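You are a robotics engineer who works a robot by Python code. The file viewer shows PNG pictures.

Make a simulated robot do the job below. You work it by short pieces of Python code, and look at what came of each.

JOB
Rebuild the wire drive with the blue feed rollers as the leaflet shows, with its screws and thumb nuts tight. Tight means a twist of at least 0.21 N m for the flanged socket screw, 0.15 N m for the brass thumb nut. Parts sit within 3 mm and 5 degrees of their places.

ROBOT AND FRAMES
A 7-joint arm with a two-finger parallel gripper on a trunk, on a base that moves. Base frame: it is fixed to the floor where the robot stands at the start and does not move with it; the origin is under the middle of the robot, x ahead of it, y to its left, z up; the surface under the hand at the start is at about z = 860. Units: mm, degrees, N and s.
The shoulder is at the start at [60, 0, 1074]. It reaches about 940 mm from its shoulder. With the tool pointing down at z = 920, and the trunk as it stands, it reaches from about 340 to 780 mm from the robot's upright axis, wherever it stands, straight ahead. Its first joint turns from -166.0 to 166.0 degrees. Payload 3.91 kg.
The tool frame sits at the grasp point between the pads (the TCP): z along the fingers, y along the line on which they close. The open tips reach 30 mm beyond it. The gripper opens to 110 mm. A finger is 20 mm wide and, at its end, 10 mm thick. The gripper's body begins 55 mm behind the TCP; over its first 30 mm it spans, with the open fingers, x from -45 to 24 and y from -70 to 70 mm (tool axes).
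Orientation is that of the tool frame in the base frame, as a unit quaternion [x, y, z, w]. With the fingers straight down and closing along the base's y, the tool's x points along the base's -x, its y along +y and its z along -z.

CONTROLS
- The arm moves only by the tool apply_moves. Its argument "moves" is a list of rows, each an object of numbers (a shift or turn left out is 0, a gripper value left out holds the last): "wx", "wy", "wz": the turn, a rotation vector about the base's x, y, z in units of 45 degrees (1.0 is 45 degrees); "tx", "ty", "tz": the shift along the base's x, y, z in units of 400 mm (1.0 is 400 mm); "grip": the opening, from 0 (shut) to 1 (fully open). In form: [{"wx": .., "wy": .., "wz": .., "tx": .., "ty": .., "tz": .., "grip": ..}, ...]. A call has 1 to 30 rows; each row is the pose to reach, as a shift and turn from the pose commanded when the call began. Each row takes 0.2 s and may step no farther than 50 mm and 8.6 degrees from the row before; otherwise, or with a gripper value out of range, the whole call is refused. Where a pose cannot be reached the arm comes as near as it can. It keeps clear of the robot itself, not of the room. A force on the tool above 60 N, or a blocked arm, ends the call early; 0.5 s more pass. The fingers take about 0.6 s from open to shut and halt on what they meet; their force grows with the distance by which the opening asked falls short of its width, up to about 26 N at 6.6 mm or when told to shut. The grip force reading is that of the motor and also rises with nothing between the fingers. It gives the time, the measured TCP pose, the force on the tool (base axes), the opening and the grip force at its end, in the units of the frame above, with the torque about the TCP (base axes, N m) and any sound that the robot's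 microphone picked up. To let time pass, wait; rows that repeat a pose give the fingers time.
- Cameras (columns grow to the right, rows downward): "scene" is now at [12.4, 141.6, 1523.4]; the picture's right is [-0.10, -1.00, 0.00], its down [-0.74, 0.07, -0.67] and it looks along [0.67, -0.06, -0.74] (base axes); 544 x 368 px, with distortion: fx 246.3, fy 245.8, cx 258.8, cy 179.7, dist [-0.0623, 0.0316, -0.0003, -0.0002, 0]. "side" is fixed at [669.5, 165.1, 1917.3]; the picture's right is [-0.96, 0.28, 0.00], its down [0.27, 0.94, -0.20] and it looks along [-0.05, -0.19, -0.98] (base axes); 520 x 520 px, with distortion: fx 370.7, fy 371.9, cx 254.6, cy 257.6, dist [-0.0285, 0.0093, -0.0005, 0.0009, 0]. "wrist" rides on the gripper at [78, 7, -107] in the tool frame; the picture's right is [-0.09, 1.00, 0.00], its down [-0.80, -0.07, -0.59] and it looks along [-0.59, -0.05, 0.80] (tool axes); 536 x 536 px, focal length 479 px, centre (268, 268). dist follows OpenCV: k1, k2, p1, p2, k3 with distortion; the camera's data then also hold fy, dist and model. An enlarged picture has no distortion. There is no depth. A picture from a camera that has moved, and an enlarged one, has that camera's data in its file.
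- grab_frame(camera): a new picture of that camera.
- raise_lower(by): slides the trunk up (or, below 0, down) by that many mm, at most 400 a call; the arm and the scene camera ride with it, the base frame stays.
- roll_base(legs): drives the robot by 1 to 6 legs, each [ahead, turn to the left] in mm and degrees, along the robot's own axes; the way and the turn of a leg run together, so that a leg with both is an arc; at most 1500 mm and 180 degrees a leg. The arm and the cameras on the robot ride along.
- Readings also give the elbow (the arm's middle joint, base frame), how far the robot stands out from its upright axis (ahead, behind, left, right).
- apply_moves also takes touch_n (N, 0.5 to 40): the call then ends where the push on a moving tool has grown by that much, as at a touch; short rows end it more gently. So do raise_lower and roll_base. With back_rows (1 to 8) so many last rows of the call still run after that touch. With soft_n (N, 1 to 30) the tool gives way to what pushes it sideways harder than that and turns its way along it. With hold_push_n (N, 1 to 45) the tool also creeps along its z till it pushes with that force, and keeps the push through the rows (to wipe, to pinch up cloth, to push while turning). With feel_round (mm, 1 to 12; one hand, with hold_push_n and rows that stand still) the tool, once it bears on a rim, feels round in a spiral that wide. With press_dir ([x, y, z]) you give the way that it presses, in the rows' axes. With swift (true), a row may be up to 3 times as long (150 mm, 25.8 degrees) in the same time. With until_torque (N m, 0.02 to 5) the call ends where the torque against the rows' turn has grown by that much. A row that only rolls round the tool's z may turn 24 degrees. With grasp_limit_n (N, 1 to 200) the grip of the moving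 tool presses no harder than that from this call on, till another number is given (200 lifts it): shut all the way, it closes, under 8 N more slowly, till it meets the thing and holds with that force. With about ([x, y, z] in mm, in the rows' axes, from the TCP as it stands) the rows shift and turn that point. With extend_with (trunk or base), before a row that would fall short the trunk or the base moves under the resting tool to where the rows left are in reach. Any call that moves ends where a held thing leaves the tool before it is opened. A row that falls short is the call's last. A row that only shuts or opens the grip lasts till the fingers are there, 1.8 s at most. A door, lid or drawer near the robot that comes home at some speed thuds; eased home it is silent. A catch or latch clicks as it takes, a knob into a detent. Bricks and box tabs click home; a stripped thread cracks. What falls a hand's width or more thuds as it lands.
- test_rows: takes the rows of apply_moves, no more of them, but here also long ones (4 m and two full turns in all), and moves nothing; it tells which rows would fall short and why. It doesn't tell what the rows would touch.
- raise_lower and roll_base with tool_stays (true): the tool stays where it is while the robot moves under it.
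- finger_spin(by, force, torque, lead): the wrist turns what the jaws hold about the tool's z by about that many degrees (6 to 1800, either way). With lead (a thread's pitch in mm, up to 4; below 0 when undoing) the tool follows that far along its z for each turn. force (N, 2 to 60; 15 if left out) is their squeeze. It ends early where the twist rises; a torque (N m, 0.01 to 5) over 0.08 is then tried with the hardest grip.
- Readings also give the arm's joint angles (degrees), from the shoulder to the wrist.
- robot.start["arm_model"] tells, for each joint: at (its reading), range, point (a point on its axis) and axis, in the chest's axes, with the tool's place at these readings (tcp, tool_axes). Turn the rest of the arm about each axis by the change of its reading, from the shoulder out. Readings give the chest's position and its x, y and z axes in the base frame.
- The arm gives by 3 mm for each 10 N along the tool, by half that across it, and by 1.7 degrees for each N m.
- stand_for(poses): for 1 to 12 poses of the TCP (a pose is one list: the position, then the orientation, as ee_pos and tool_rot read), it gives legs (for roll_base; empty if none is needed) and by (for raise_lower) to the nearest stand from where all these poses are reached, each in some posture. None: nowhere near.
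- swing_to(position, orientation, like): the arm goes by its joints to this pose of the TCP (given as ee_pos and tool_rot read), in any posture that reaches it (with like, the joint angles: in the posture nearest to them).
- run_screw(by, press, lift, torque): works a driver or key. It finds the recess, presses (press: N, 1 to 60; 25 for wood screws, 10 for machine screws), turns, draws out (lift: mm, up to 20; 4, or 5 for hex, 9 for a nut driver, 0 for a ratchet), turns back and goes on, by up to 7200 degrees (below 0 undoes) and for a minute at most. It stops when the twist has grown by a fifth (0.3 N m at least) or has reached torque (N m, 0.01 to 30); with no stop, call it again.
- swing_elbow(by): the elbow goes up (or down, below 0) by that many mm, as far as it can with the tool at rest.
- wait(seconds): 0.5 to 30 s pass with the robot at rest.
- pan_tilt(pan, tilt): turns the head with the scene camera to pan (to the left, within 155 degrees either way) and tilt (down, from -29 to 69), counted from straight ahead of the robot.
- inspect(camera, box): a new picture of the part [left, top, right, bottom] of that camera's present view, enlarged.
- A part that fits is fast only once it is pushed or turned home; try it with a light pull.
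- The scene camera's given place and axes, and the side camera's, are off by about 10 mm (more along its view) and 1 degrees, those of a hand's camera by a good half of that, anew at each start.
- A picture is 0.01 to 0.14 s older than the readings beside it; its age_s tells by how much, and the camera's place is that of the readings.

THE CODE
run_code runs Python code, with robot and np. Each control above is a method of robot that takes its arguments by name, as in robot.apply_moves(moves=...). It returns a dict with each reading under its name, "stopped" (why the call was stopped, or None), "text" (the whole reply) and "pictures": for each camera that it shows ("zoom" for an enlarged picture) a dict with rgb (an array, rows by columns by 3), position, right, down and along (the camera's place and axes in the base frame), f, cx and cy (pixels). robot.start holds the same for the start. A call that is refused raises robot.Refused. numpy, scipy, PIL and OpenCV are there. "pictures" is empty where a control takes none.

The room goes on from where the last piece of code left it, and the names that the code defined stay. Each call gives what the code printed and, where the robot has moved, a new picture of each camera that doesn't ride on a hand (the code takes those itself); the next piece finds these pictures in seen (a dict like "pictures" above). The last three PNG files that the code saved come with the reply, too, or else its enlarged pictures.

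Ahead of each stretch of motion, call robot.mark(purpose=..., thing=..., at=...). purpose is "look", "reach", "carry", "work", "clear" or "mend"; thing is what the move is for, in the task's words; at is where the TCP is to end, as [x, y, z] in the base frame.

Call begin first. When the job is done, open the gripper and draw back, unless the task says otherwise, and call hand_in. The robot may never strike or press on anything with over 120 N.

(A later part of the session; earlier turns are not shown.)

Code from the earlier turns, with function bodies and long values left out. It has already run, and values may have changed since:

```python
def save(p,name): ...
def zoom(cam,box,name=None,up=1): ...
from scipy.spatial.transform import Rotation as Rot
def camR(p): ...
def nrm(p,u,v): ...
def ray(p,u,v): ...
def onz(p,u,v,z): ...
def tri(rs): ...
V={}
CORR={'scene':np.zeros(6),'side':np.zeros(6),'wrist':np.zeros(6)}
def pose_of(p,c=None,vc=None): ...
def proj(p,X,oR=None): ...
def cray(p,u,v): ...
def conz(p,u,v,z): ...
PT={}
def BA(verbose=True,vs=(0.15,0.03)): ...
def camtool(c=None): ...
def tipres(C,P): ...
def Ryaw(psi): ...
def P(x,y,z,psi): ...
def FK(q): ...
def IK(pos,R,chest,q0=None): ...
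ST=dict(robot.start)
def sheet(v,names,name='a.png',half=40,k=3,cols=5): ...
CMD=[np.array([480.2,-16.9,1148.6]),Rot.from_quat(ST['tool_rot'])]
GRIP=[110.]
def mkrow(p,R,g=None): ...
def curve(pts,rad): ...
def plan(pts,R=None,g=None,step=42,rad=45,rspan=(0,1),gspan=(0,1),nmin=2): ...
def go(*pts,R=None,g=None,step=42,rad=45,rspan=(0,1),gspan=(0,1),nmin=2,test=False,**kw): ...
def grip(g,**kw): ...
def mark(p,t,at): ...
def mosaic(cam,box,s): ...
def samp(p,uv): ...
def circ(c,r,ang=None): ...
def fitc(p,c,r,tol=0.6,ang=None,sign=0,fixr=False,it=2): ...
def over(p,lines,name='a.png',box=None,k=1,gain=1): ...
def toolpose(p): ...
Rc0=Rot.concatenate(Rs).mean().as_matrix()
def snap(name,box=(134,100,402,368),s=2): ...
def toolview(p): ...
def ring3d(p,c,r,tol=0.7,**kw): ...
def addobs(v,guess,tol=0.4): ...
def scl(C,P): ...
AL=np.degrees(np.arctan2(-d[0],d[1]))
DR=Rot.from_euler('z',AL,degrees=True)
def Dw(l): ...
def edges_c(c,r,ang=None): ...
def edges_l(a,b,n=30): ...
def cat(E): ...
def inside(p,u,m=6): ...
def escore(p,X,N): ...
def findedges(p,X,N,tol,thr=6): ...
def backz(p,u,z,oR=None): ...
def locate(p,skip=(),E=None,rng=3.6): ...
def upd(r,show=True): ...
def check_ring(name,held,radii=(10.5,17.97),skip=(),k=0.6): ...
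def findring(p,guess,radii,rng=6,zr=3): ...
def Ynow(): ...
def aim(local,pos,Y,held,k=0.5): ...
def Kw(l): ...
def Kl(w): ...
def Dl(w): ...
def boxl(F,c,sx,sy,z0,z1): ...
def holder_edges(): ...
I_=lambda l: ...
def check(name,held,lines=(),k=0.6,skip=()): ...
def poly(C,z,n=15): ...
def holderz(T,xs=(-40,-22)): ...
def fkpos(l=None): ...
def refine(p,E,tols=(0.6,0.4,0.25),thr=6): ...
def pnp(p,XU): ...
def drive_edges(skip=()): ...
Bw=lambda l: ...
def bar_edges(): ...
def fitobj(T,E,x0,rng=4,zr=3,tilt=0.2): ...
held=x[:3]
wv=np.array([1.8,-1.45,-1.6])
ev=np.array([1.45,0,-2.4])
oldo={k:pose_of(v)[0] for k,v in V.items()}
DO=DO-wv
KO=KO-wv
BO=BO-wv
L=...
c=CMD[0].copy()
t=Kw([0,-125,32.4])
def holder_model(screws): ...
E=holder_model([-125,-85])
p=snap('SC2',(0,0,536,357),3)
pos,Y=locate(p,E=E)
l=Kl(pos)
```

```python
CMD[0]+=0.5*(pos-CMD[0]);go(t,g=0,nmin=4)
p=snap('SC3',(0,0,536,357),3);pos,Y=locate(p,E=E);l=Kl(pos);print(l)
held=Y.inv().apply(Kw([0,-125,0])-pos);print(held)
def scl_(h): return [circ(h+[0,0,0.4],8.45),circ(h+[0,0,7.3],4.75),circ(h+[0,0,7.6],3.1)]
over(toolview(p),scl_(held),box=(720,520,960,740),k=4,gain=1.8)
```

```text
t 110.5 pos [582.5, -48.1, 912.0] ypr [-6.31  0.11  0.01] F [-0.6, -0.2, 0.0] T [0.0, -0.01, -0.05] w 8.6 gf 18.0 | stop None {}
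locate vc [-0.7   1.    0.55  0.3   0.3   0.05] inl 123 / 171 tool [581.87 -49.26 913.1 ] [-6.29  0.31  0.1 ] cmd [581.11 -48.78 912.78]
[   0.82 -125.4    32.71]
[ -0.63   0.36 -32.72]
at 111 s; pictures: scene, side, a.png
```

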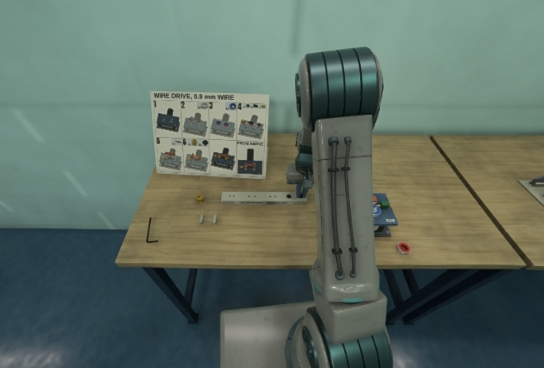

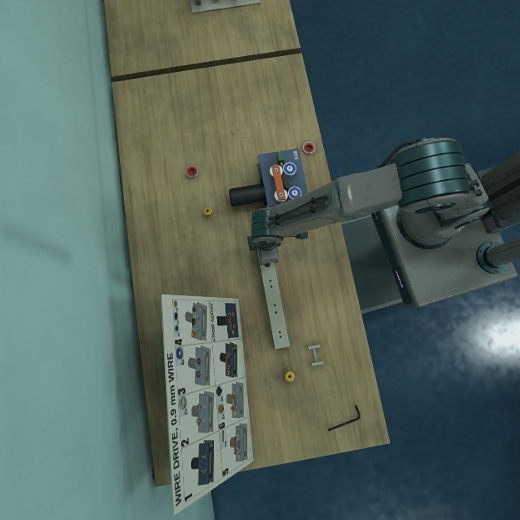

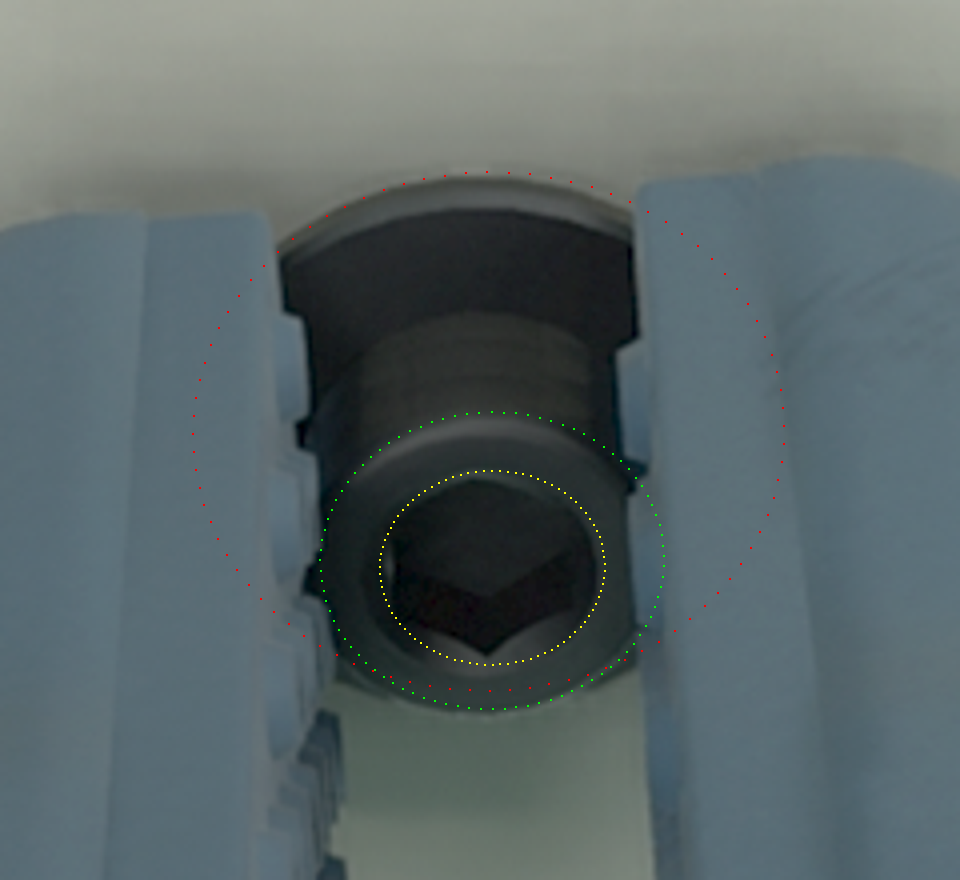

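```python
held=np.array([-0.45,0.05,-32.7]);tg=Dw([19,-36,22])-DR.apply(held)
mark('carry','flanged socket screw',tg+[0,0,8])
c=CMD[0].copy();r=go(c+[0,0,24],step=8,touch_n=8)
def smos(name,X,half=(22,15)):
    b=robot.grab_frame(camera='scene')['pictures']['scene'];b['cam']='scene';u=proj(b,X)
    z=robot.inspect(camera='scene',box=[int(u[0]-half[0]),int(u[1]-half[1]),int(u[0]+half[0]),int(u[1]+half[1])])['pictures']['zoom'];z['cam']='scene';z['cx']-=.5;z['cy']-=.5;V[name]=z;return z
s0=CMD[0]+DR.apply(held);z=smos('S1',s0)
over(z,scl_(s0)+[circ(s0-[0,0,12],3)],'b.png',k=2,gain=1.5)
p=snap('SC4',(190,130,368,308),3);over(toolview(p),scl_(held),box=(150,130,390,350),k=3,gain=1.8)
```

```text
t 112.1 pos [580.9, -48.2, 936.2] ypr [-6.31  0.11  0.01] F [0.5, 0.1, 0.3] T [-0.04, -0.01, 0.02] w 8.6 gf 17.9 | stop None {}
at 112 s; pictures: scene, side, b.png, a.png
```

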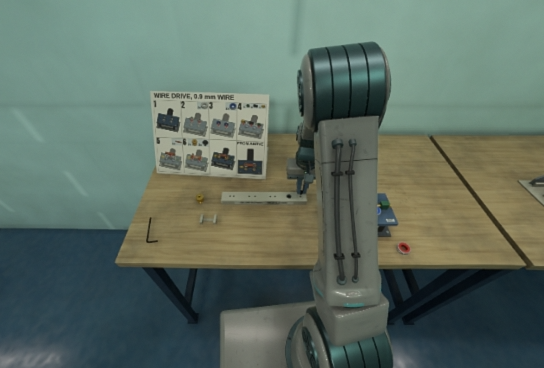

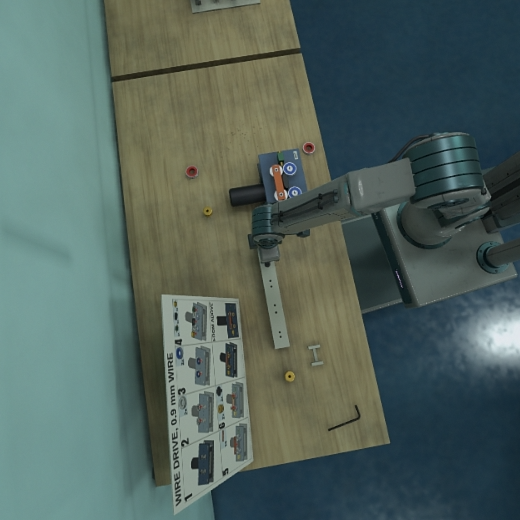

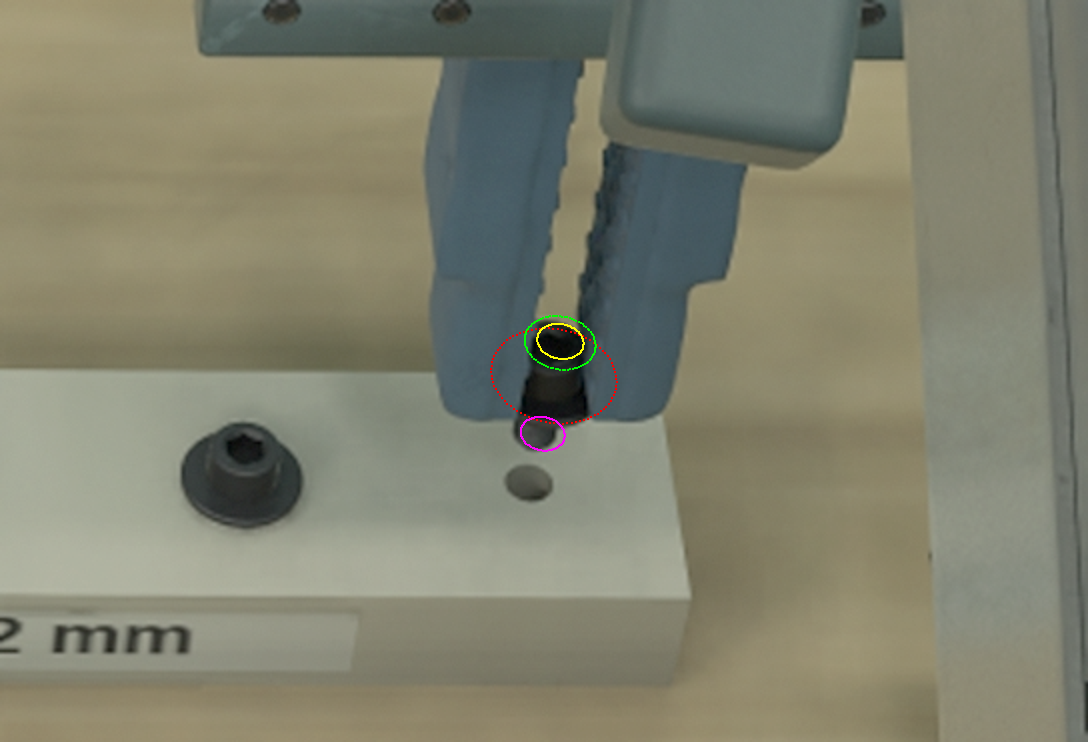

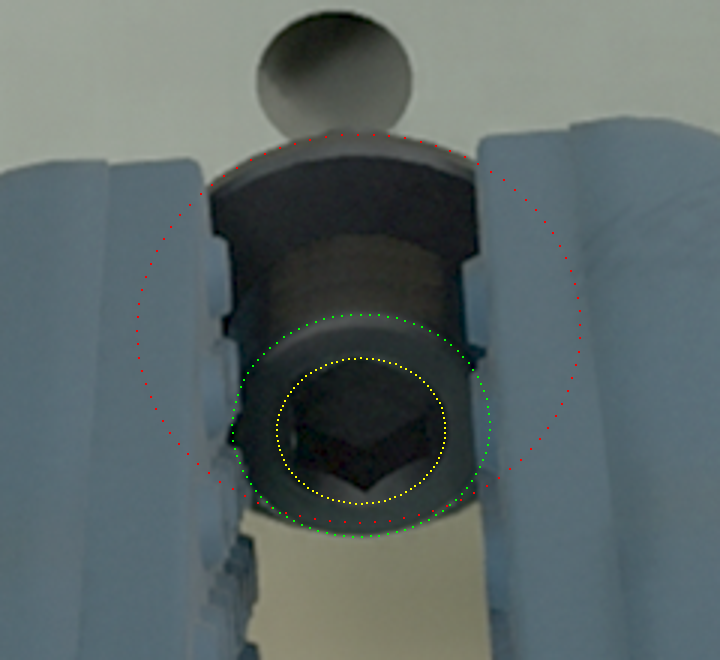

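```python
held=np.array([-0.55,0.0,-32.7]);c=CMD[0].copy()
go([c[0],c[1],1025],tg+[0,0,50],tg+[0,0,18],rad=40)
pos,Y=check('W30',held,scl_(held),k=1)
```

```text
t 114.7 pos [495.7, -243.1, 1003.6] ypr [-6.42  0.11  0.12] F [0.2, -0.1, -0.3] T [0.0, 0.01, 0.01] w 8.6 gf 17.3 | stop None {}
locate vc [-2.04  1.58 -0.16 -0.   -0.02 -0.02] inl 229 / 307 tool [ 494.43 -242.49 1003.71] [-6.37  0.    0.12] cmd [ 494.27 -241.39 1004.6 ]
in drive [ 19.17 -37.06  39.11]
at 115 s; pictures: scene, side, a.png
```

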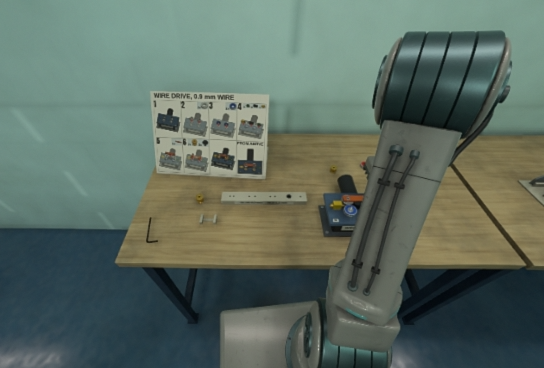

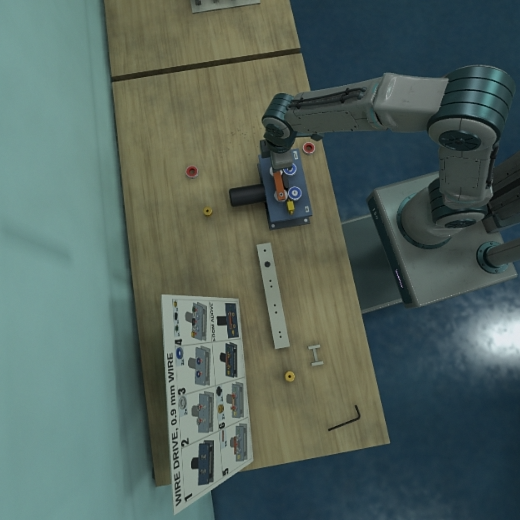

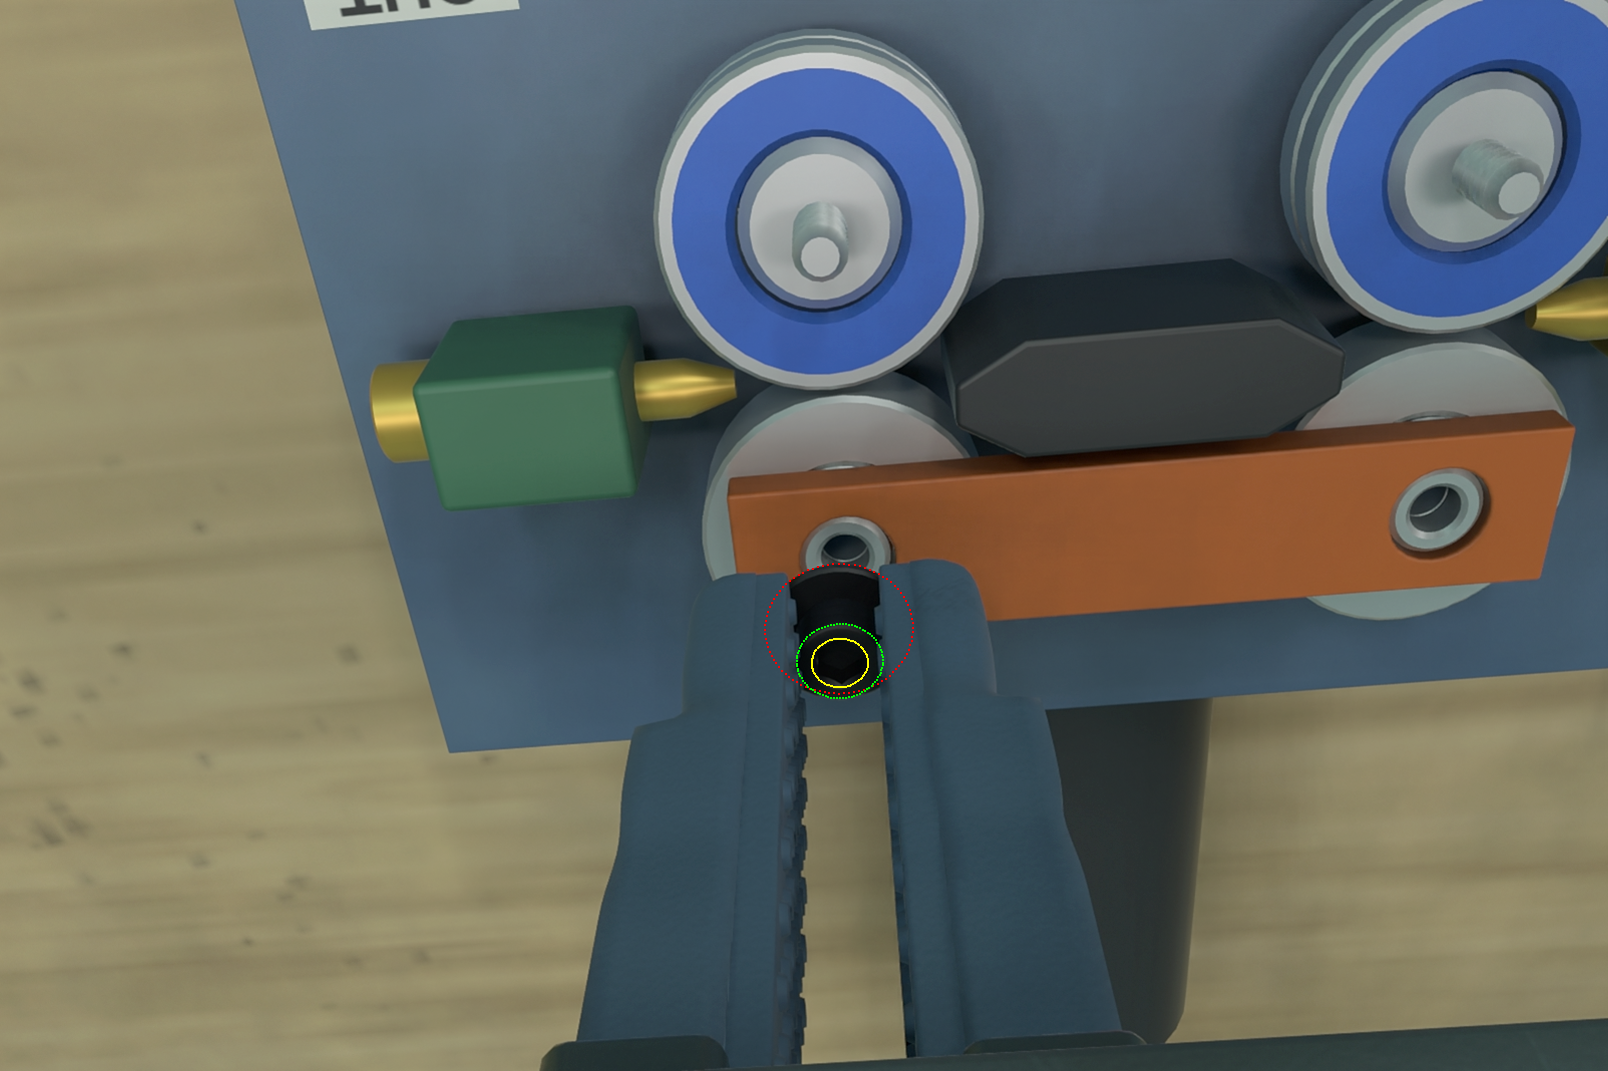

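```python
tg=aim([19,-36,22],pos,Y,held)
r=go([tg[0],tg[1],pos[2]-2],tg+[0,0,2],step=2.5,rad=1,touch_n=4)
pos,Y=check('W31',held,scl_(held),k=0.7)
over(toolview(V['W31']),scl_(held),'b.png',box=(720,500,960,740),k=3,gain=1.8)
```

```text
t 116.9 pos [494.6, -241.5, 991.1] ypr [-6.42 -0.01  0.11] F [-0.9, 0.7, 0.8] T [-0.01, -0.02, 0.02] w 8.6 gf 17.8 | stop stopped in row 9: the force on the tool changed by as much as was asked; the commanded pose now lies on the row's line, as far along as the tool got {}
locate vc [-1.13  0.49 -0.69 -0.02 -0.04 -0.06] inl 213 / 306 tool [ 494.58 -241.29  991.91] [-6.4  -0.08  0.03] cmd [ 494.6 -241.5  991.1]
in drive [ 19.24 -35.89  27.32]
at 117 s; pictures: scene, side, a.png, b.png
```

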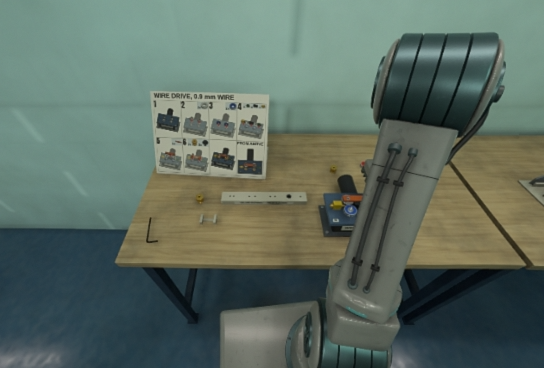

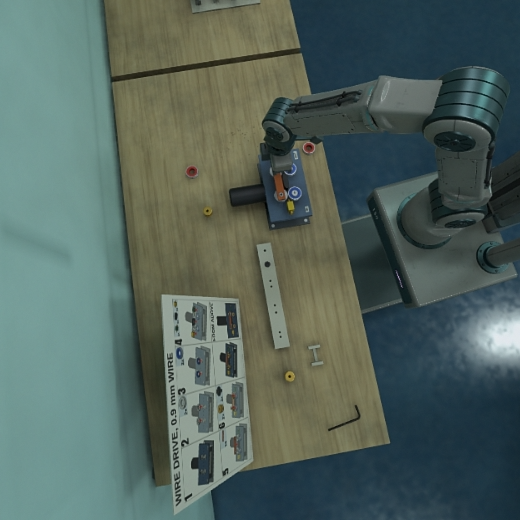

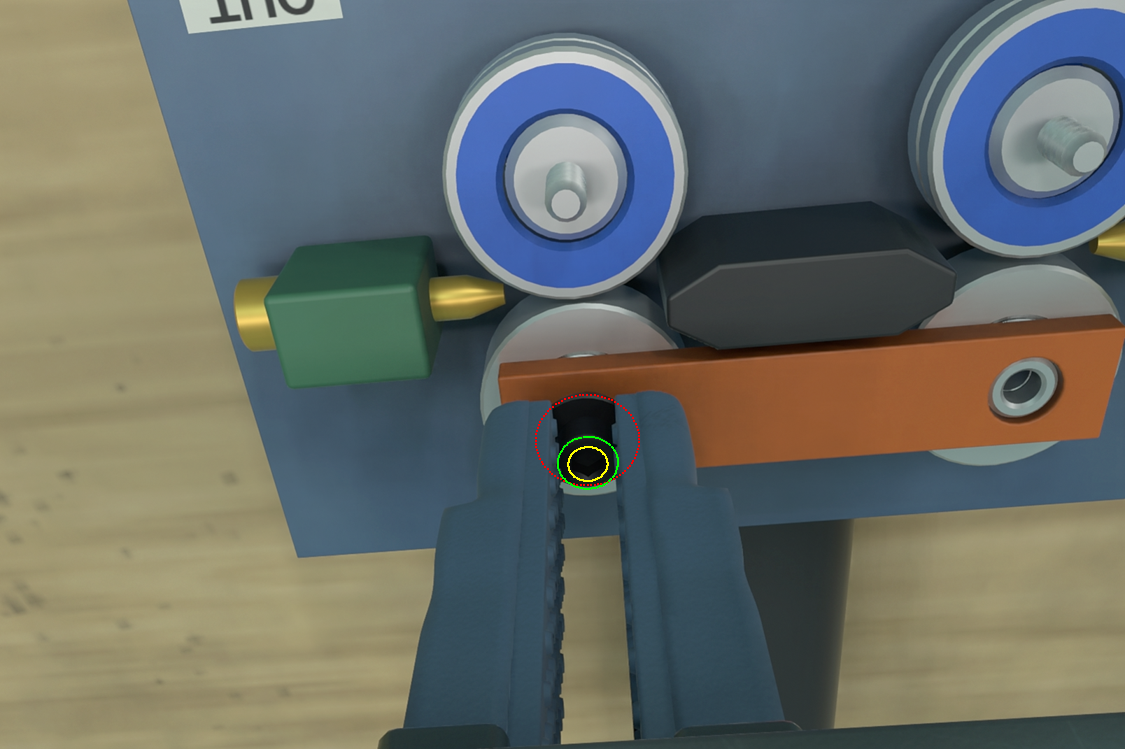

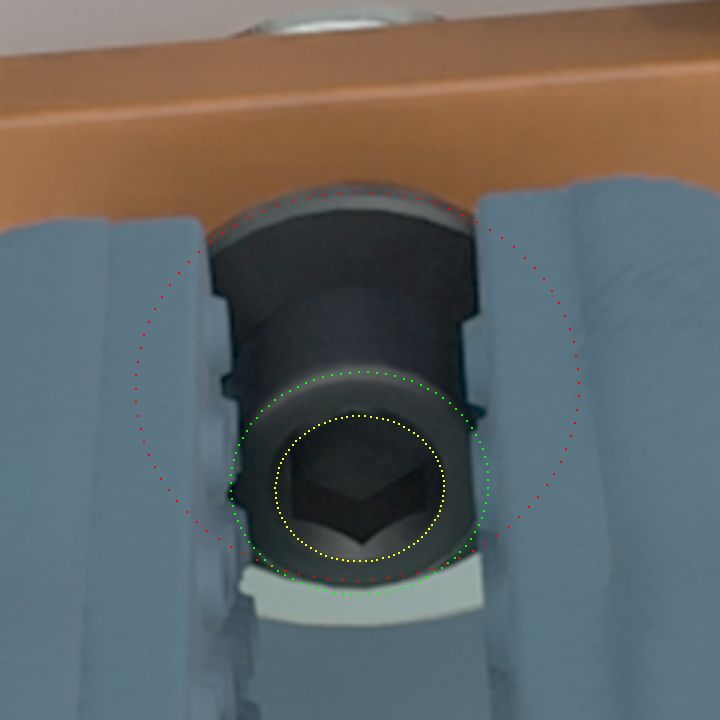

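```python
CMD[0]=pos.copy()
mark('work','flanged socket screw',Dw([19,-36,54.7]))
go(pos+DR.apply([-0.5,0,-0.6]),nmin=2)
r=upd(robot.finger_spin(by=720,force=15,torque=0.3,lead=1.0));print(r['text'])
def sync():
    CMD[0]=(fkpos()+np.array(ST['ee_pos']))/2;CMD[1]=Rot.from_quat(ST['tool_rot']);GRIP[0]=ST['width']
sync()
p=snap('W32',(0,0,536,357),3);pos,Y=locate(p);print(Dl(pos));over(p,[],k=0.6)
over(p,scl_(Dw([19,-36,25.3])),'b.png',box=(720,500,960,740),k=3,gain=1.8)
```

```text
t 117.4 pos [494.5, -241.5, 991.1] ypr [-6.42  0.   -0.  ] F [-0.3, -2.3, -1.4] T [-0.03, 0.01, 0.0] w 8.6 gf 17.6 | stop None {}
t 140.8 pos [493.9, -241.5, 991.0] ypr [172.66  -0.61   0.54] F [0.7, -0.5, 0.3] T [0.01, 0.04, -0.02] w 15.5 gf 0.1 | stop None {'mean force': [-0.27, 0.2, -0.13], 'fingers rolled': 720.0, 'strokes': 5}
t: 140.8
ee_pos: [493.9, -241.5, 991.0]
tool_rot: [0.998, -0.064, 0.005, -0.005]
wrist_force: [0.7, -0.5, 0.3]
mean force: [-0.27, 0.2, -0.13]
ft_torque: [0.01, 0.04, -0.02]
width: 15.5
gripper_force: 0.1
joint angles: [-10.1, 30.1, -55.1, 115.7, 33.2, 50.8, 123.8]
elbow: [340.2, 5.8, 1391.6]
trunk travel left (down, up): [-519.0, 91.0]
robot x, y, heading: [69.9, 0.9, 0.0]
stands out: [526.0, 250.0, 258.0, 301.0]
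chest position: [68.0, 0.3, 1074.3]
chest axes: [[1.0, 0.0001, -0.0001], [-0.0001, 1.0, 0.0], [0.0001, 0.0, 1.0]]
head pan, tilt: [-5.5, 47.6]
fingers rolled: 720.0
strokes: 5
locate vc [ 0.67  0.91 -0.57 -0.23  0.05  0.08] inl 250 / 425 tool [ 493.8  -241.29  990.12] [172.89  -0.53   0.29] cmd [ 493.53 -241.33  990.62]
[ 18.97 -36.    58.23]
at 141 s; pictures: scene, side, a.png, b.png
```

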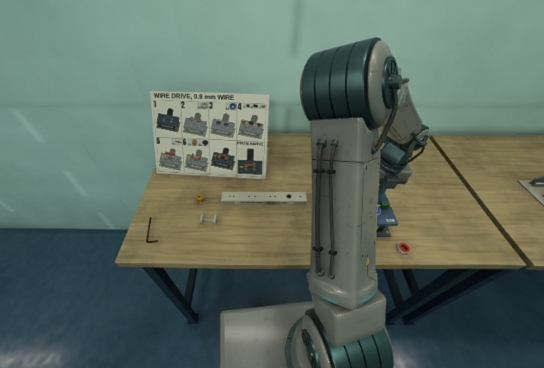

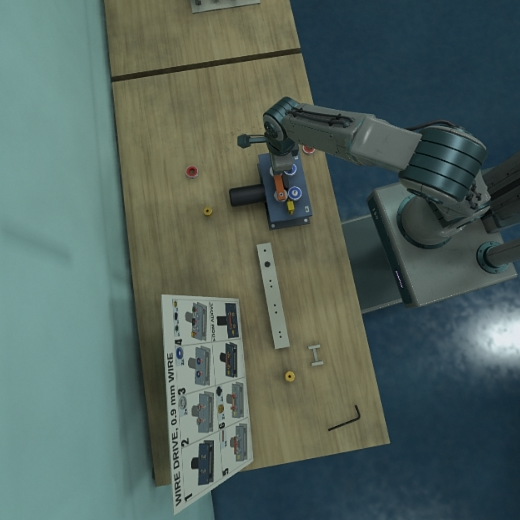

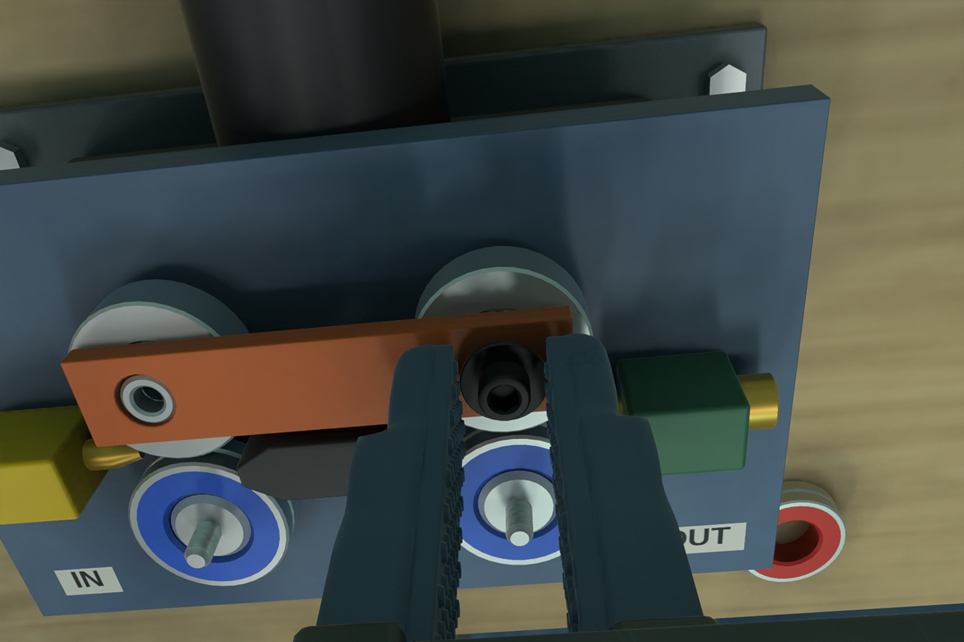

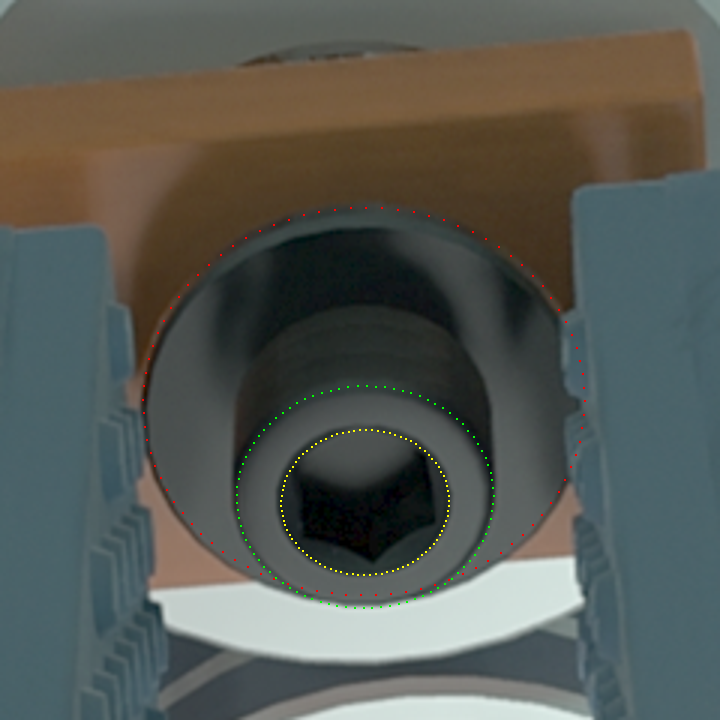

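```python
r=upd(robot.finger_spin(by=1500,force=15,torque=0.3,lead=1.0));print(r['text'])
sync()
p=snap('W33',(0,0,536,357),3);pos,Y=locate(p);print(Dl(pos));over(p,[],k=0.6)
over(p,scl_(Dw([19,-36,22])),'b.png',box=(720,500,960,740),k=3,gain=1.8)
```

```text
t 190.4 pos [493.0, -242.9, 985.8] ypr [-83.84  -0.19   0.9 ] F [0.1, 0.8, 0.2] T [-0.02, 0.02, -0.01] w 15.8 gf 0.1 | stop it turns too hard, or the strokes slip, at about 0.12 N m {'mean force': [0.13, 0.21, -0.25], 'fingers rolled': 1142.0, 'strokes': 9}
t: 190.4
ee_pos: [493.0, -242.9, 985.8]
tool_rot: [0.668, 0.744, 0.007, -0.004]
wrist_force: [0.1, 0.8, 0.2]
mean force: [0.13, 0.21, -0.25]
ft_torque: [-0.02, 0.02, -0.01]
width: 15.8
gripper_force: 0.1
joint angles: [13.5, 22.2, -24.5, 115.5, 14.1, 45.3, 37.4]
elbow: [294.9, -56.4, 1411.9]
trunk travel left (down, up): [-519.0, 91.0]
robot x, y, heading: [69.9, 1.0, 0.0]
stands out: [483.0, 250.0, 258.0, 305.0]
chest position: [68.0, 0.3, 1074.3]
chest axes: [[1.0, 0.0001, 0.0], [-0.0001, 1.0, 0.0], [0.0, 0.0, 1.0]]
head pan, tilt: [-5.5, 47.6]
fingers rolled: 1142.0
strokes: 9
stopped: it turns too hard, or the strokes slip, at about 0.12 N m
locate vc [-1.9   2.82 -0.89 -0.24 -0.05 -0.  ] inl 136 / 220 tool [ 493.84 -241.67  986.  ] [-83.76  -0.35   0.7 ] cmd [ 493.12 -242.21  985.96]
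[ 19.06 -36.38  54.1 ]
at 190 s; pictures: scene, side, a.png, b.png
```

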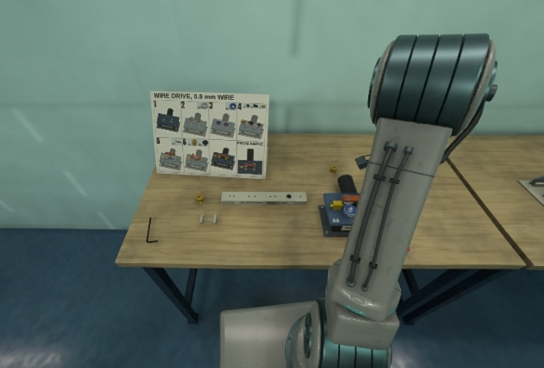

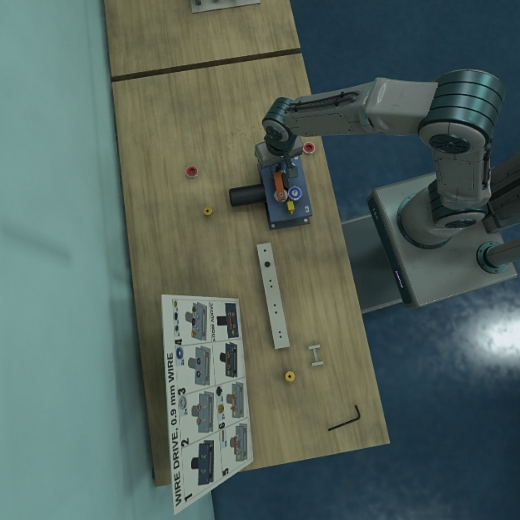

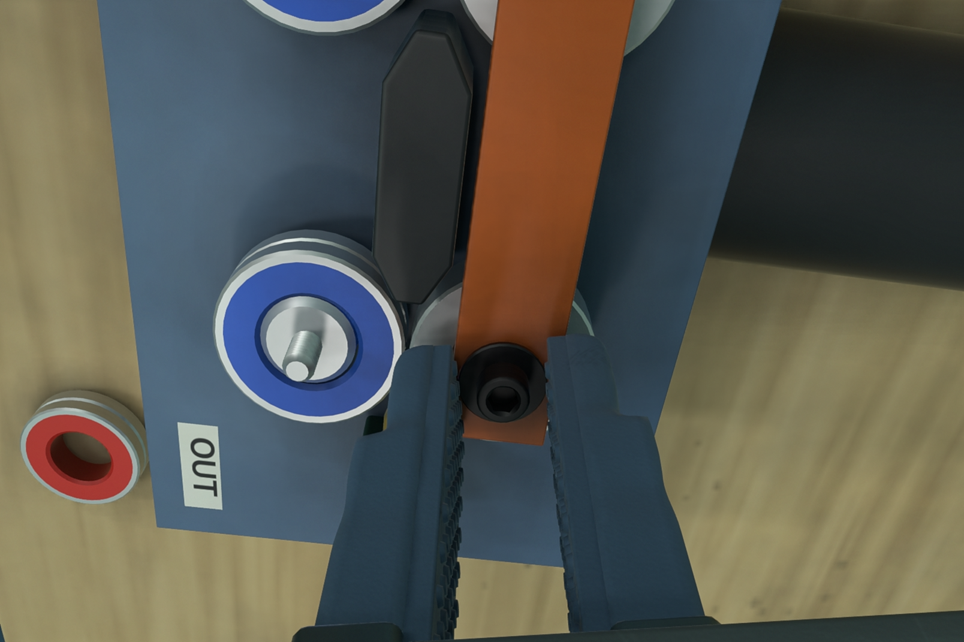

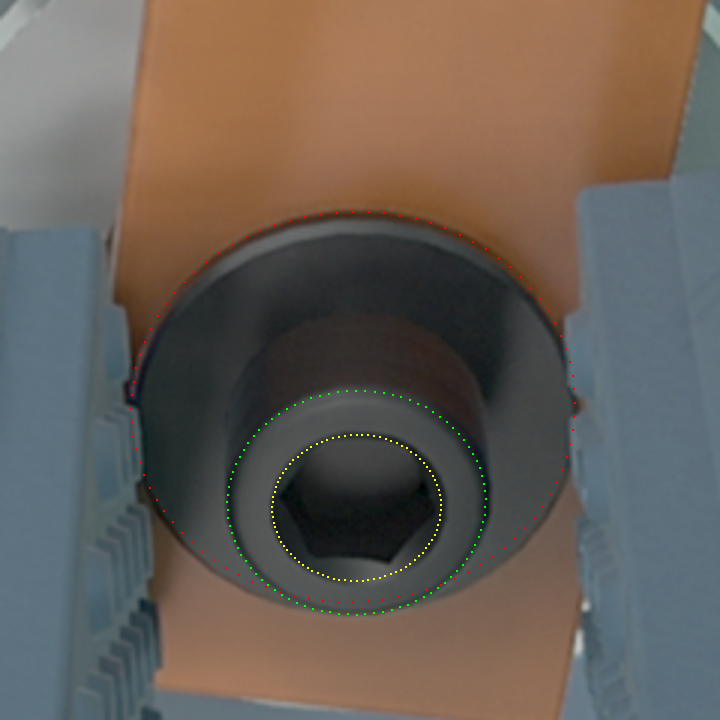

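```python
CMD[0]=pos.copy();c=pos.copy();t=Kw([0,-85,32.4])
mark('reach','second flanged socket screw',t)
go([c[0],c[1],1025],t+[0,0,95],t+[0,0,14],rad=35,R=AL,g=22,rspan=(0.08,0.85),gspan=(0.1,0.3))
p=snap('SC5',(0,0,536,357),3);E=cat([holder_model([-85]),edges_c(Kw([0,-125,0]),3.3)]);pos,Y=locate(p,E=E);print(Kl(pos),fkpos(),ST['joint angles']);over(p,[E[0]],k=0.9)
a=fitc(p,Kw([0,-125,0]),3.3,0.4);print(Kl(a[0]),a[1:])
```

```text
t 194.0 pos [587.6, -10.2, 925.7] ypr [-6.31  0.11  0.12] F [0.7, 1.0, 0.4] T [0.0, 0.0, -0.02] w 21.9 gf 0.1 | stop None {}
locate vc [-1.07  0.17 -0.19  0.08 -0.09 -0.05] inl 205 / 295 tool [586.01  -9.73 926.2 ] [-6.27 -0.09  0.19] cmd [585.51  -9.02 926.78]
[  0.57 -85.64  45.81] [585.79  -9.79 926.41] [-1.2, 29.0, -3.1, 114.1, 2.7, 36.9, 2.7]
[   0.02 -125.01    0.  ] (np.float64(3.323643517496095), 0.9833333333333333)
at 194 s; pictures: scene, side, a.png
```

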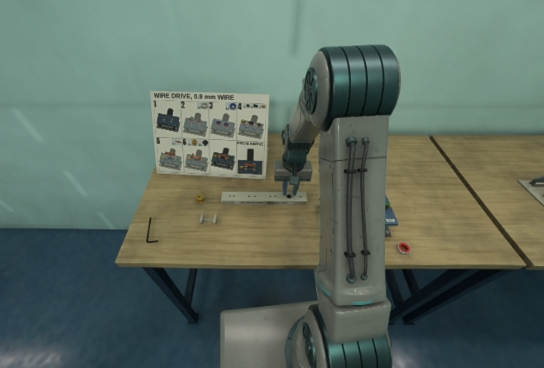

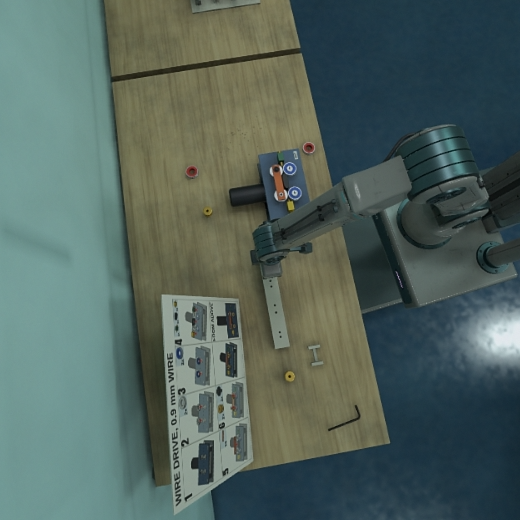

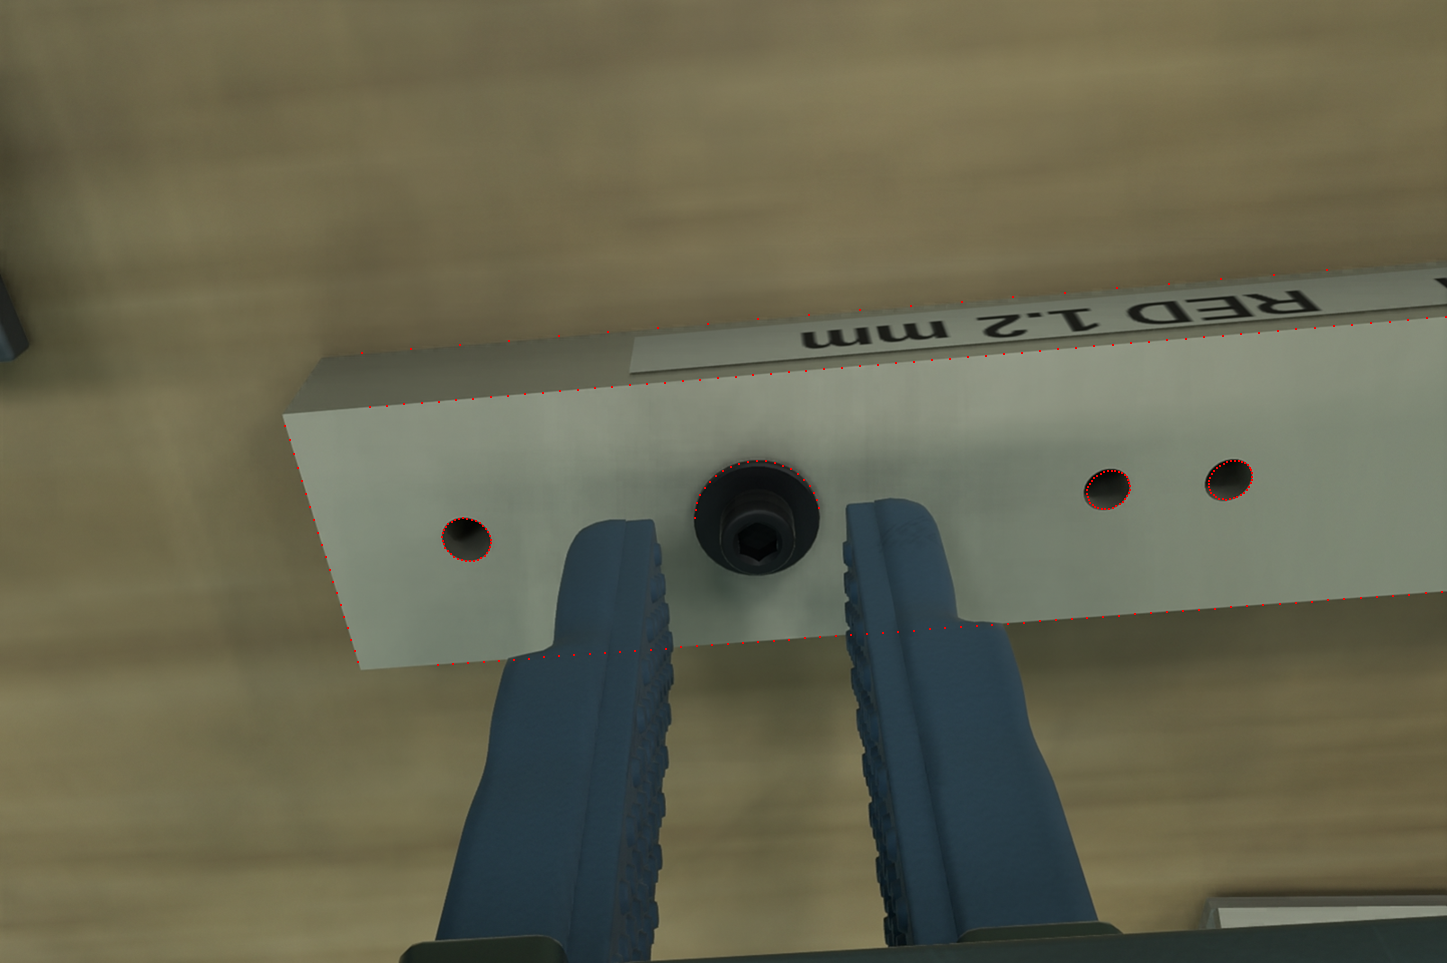

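```python
CMD[0]+=0.3*(pos-CMD[0]);go(t,step=6,touch_n=4)
p=snap('SC6',(0,0,536,357),3);pos,Y=locate(p,E=E);l=Kl(pos);print(l)
assert abs(l[0])<1.0 and abs(l[1]+85)<1.3 and 31.5<l[2]<33.3
grip(0)
p=snap('SC7',(0,0,536,357),3);pos,Y=locate(p,E=E);held=Y.inv().apply(Kw([0,-85,0])-pos);print(held);held[1]=0
assert 7<ST['width']<11
tg=Dw([19,36,22])-DR.apply(held);mark('carry','second flanged socket screw',tg+[0,0,5])
c=CMD[0].copy();r=go(c+[0,0,16],step=8,touch_n=8);assert not r['stopped']
go([c[0],c[1],1025],tg+[0,0,45],tg+[0,0,18],rad=40)
pos,Y=check('W34',held,scl_(held),k=0.6)
over(toolview(V['W34']),scl_(held),'b.png',box=(720,500,960,740),k=3,gain=1.8)
```

```text
t 195.2 pos [585.6, -9.4, 912.2] ypr [-6.31  0.11  0.12] F [-0.2, 0.2, -0.2] T [0.01, 0.0, -0.01] w 21.9 gf 0.1 | stop None {}
locate vc [-2.68 -0.03  0.44  0.04  0.05 -0.06] inl 195 / 290 tool [584.8   -9.41 913.12] [-6.28 -0.1   0.21] cmd [585.51  -9.02 912.78]
[ -0.67 -85.46  32.73]
t 195.8 pos [585.8, -9.3, 911.9] ypr [-6.31  0.11  0.12] F [0.1, 0.3, 0.7] T [0.02, 0.05, -0.02] w 8.2 gf 26.2 | stop None {'mean force': [-0.22, 0.0, 0.04]}
locate vc [-2.69 -0.14  0.3   0.07  0.01 -0.05] inl 190 / 290 tool [585.02  -9.35 912.6 ] [-6.27 -0.12  0.24] cmd [585.51  -9.02 912.78]
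[  0.4    0.24 -32.22]
t 196.9 pos [585.7, -9.2, 929.4] ypr [-6.31  0.11  0.12] F [0.0, 0.3, 0.2] T [-0.05, 0.03, 0.03] w 8.2 gf 26.2 | stop None {}
t 199.3 pos [501.8, -169.6, 1005.4] ypr [-6.31  0.11  0.12] F [0.0, -0.2, -0.1] T [-0.01, -0.02, 0.05] w 8.2 gf 26.0 | stop None {}
locate vc [-2.47  0.39  0.47  0.13 -0.09  0.04] inl 199 / 331 tool [ 500.89 -169.7  1004.67] [-6.24 -0.19  0.27] cmd [ 501.36 -169.68 1004.11]
in drive [18.62 36.1  40.56]
at 199 s; pictures: scene, side, a.png, b.png
```

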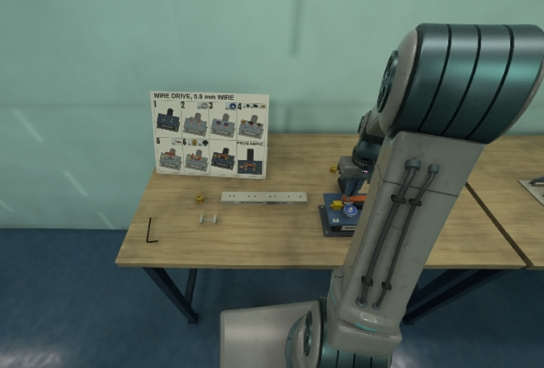

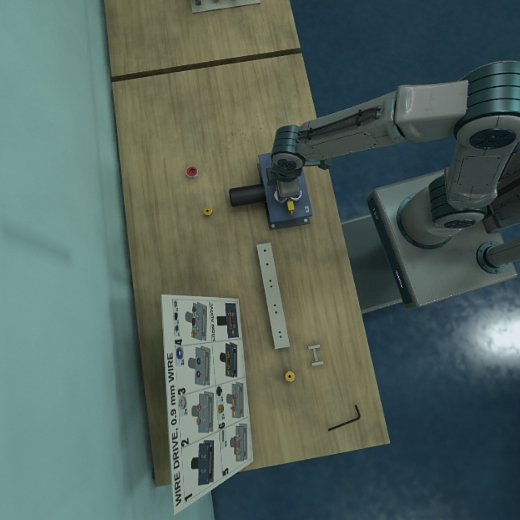

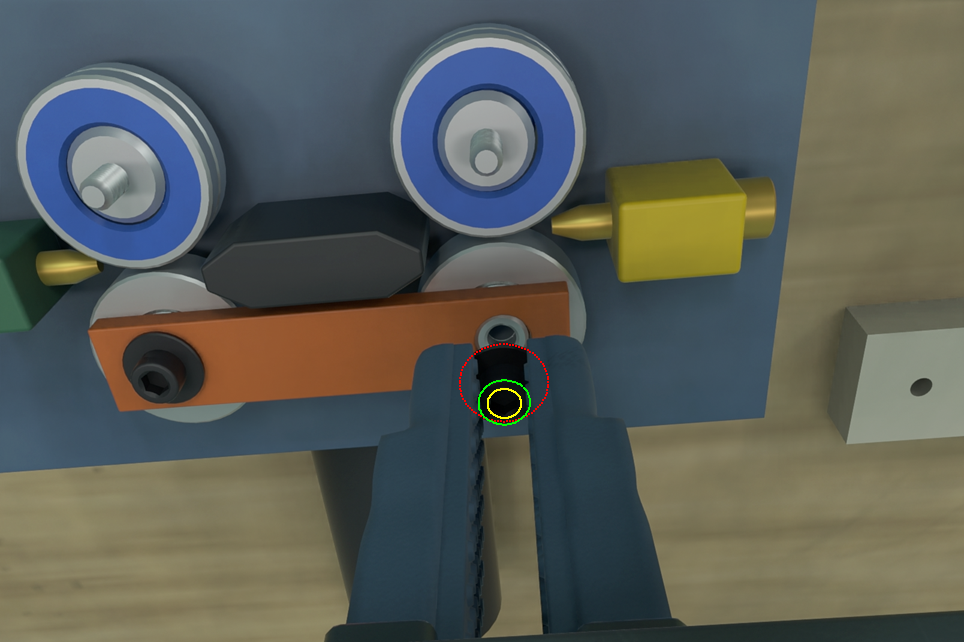

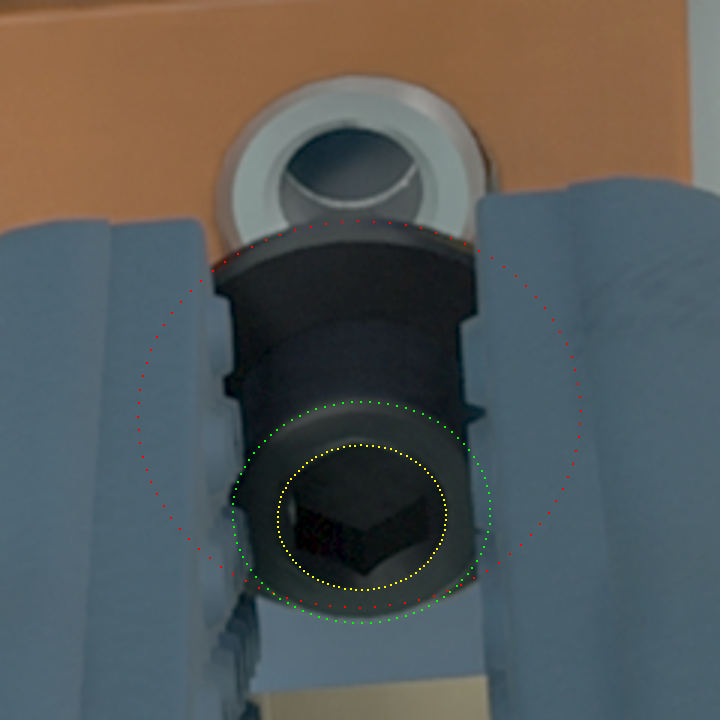

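```python
held[0]=0.25
tg=aim([19,36.03,22],pos,Y,held)
r=go([tg[0],tg[1],pos[2]-2],tg+[0,0,4.4],step=2.5,rad=1,touch_n=5)
pos,Y=check('W35',held,scl_(held),k=0.6);l=Dl(pos+Y.apply(held))
assert 26.3<l[2]<28.3 and np.hypot(l[0]-19,l[1]-36)<0.8
mark('work','second flanged socket screw',Dw([19,36,54.2]))
r=upd(robot.finger_spin(by=1800,force=15,lead=1.0));sync()
p=snap('W36',(0,0,536,357),3);pos,Y=locate(p);print(Dl(pos),ST['joint angles']);over(p,[],k=0.6)
over(p,scl_(Dw([19,36,22])),'b.png',box=(720,500,960,740),k=3,gain=1.8)
```

```text
t 201.3 pos [500.9, -170.3, 991.0] ypr [-6.31 -0.01  0.23] F [-1.7, 0.6, 3.1] T [-0.01, 0.07, 0.01] w 8.2 gf 26.1 | stop None {}
locate vc [-0.94  0.57 -0.1   0.24 -0.18  0.01] inl 188 / 332 tool [ 501.36 -169.67  991.85] [-6.25 -0.15  0.31] cmd [ 501.41 -169.82  990.51]
in drive [18.92 36.19 27.74]
t 262.0 pos [501.1, -170.3, 986.9] ypr [172.43   0.05   0.92] F [-0.2, 0.0, 0.2] T [0.03, 0.0, -0.02] w 16.0 gf 0.1 | stop None {'mean force': [0.01, -0.29, -0.12], 'fingers rolled': 1800.0, 'strokes': 11}
locate vc [ 0.77  0.19 -1.94  0.03  0.15 -0.04] inl 208 / 427 tool [ 502.01 -170.04  986.24] [172.5    0.16   0.84] cmd [ 501.4 -170.2  986.9]
[19.29 35.72 54.34] [-20.7, 26.7, -55.2, 120.6, 30.8, 48.1, 134.3]
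at 262 s; pictures: scene, side, a.png, b.png
```

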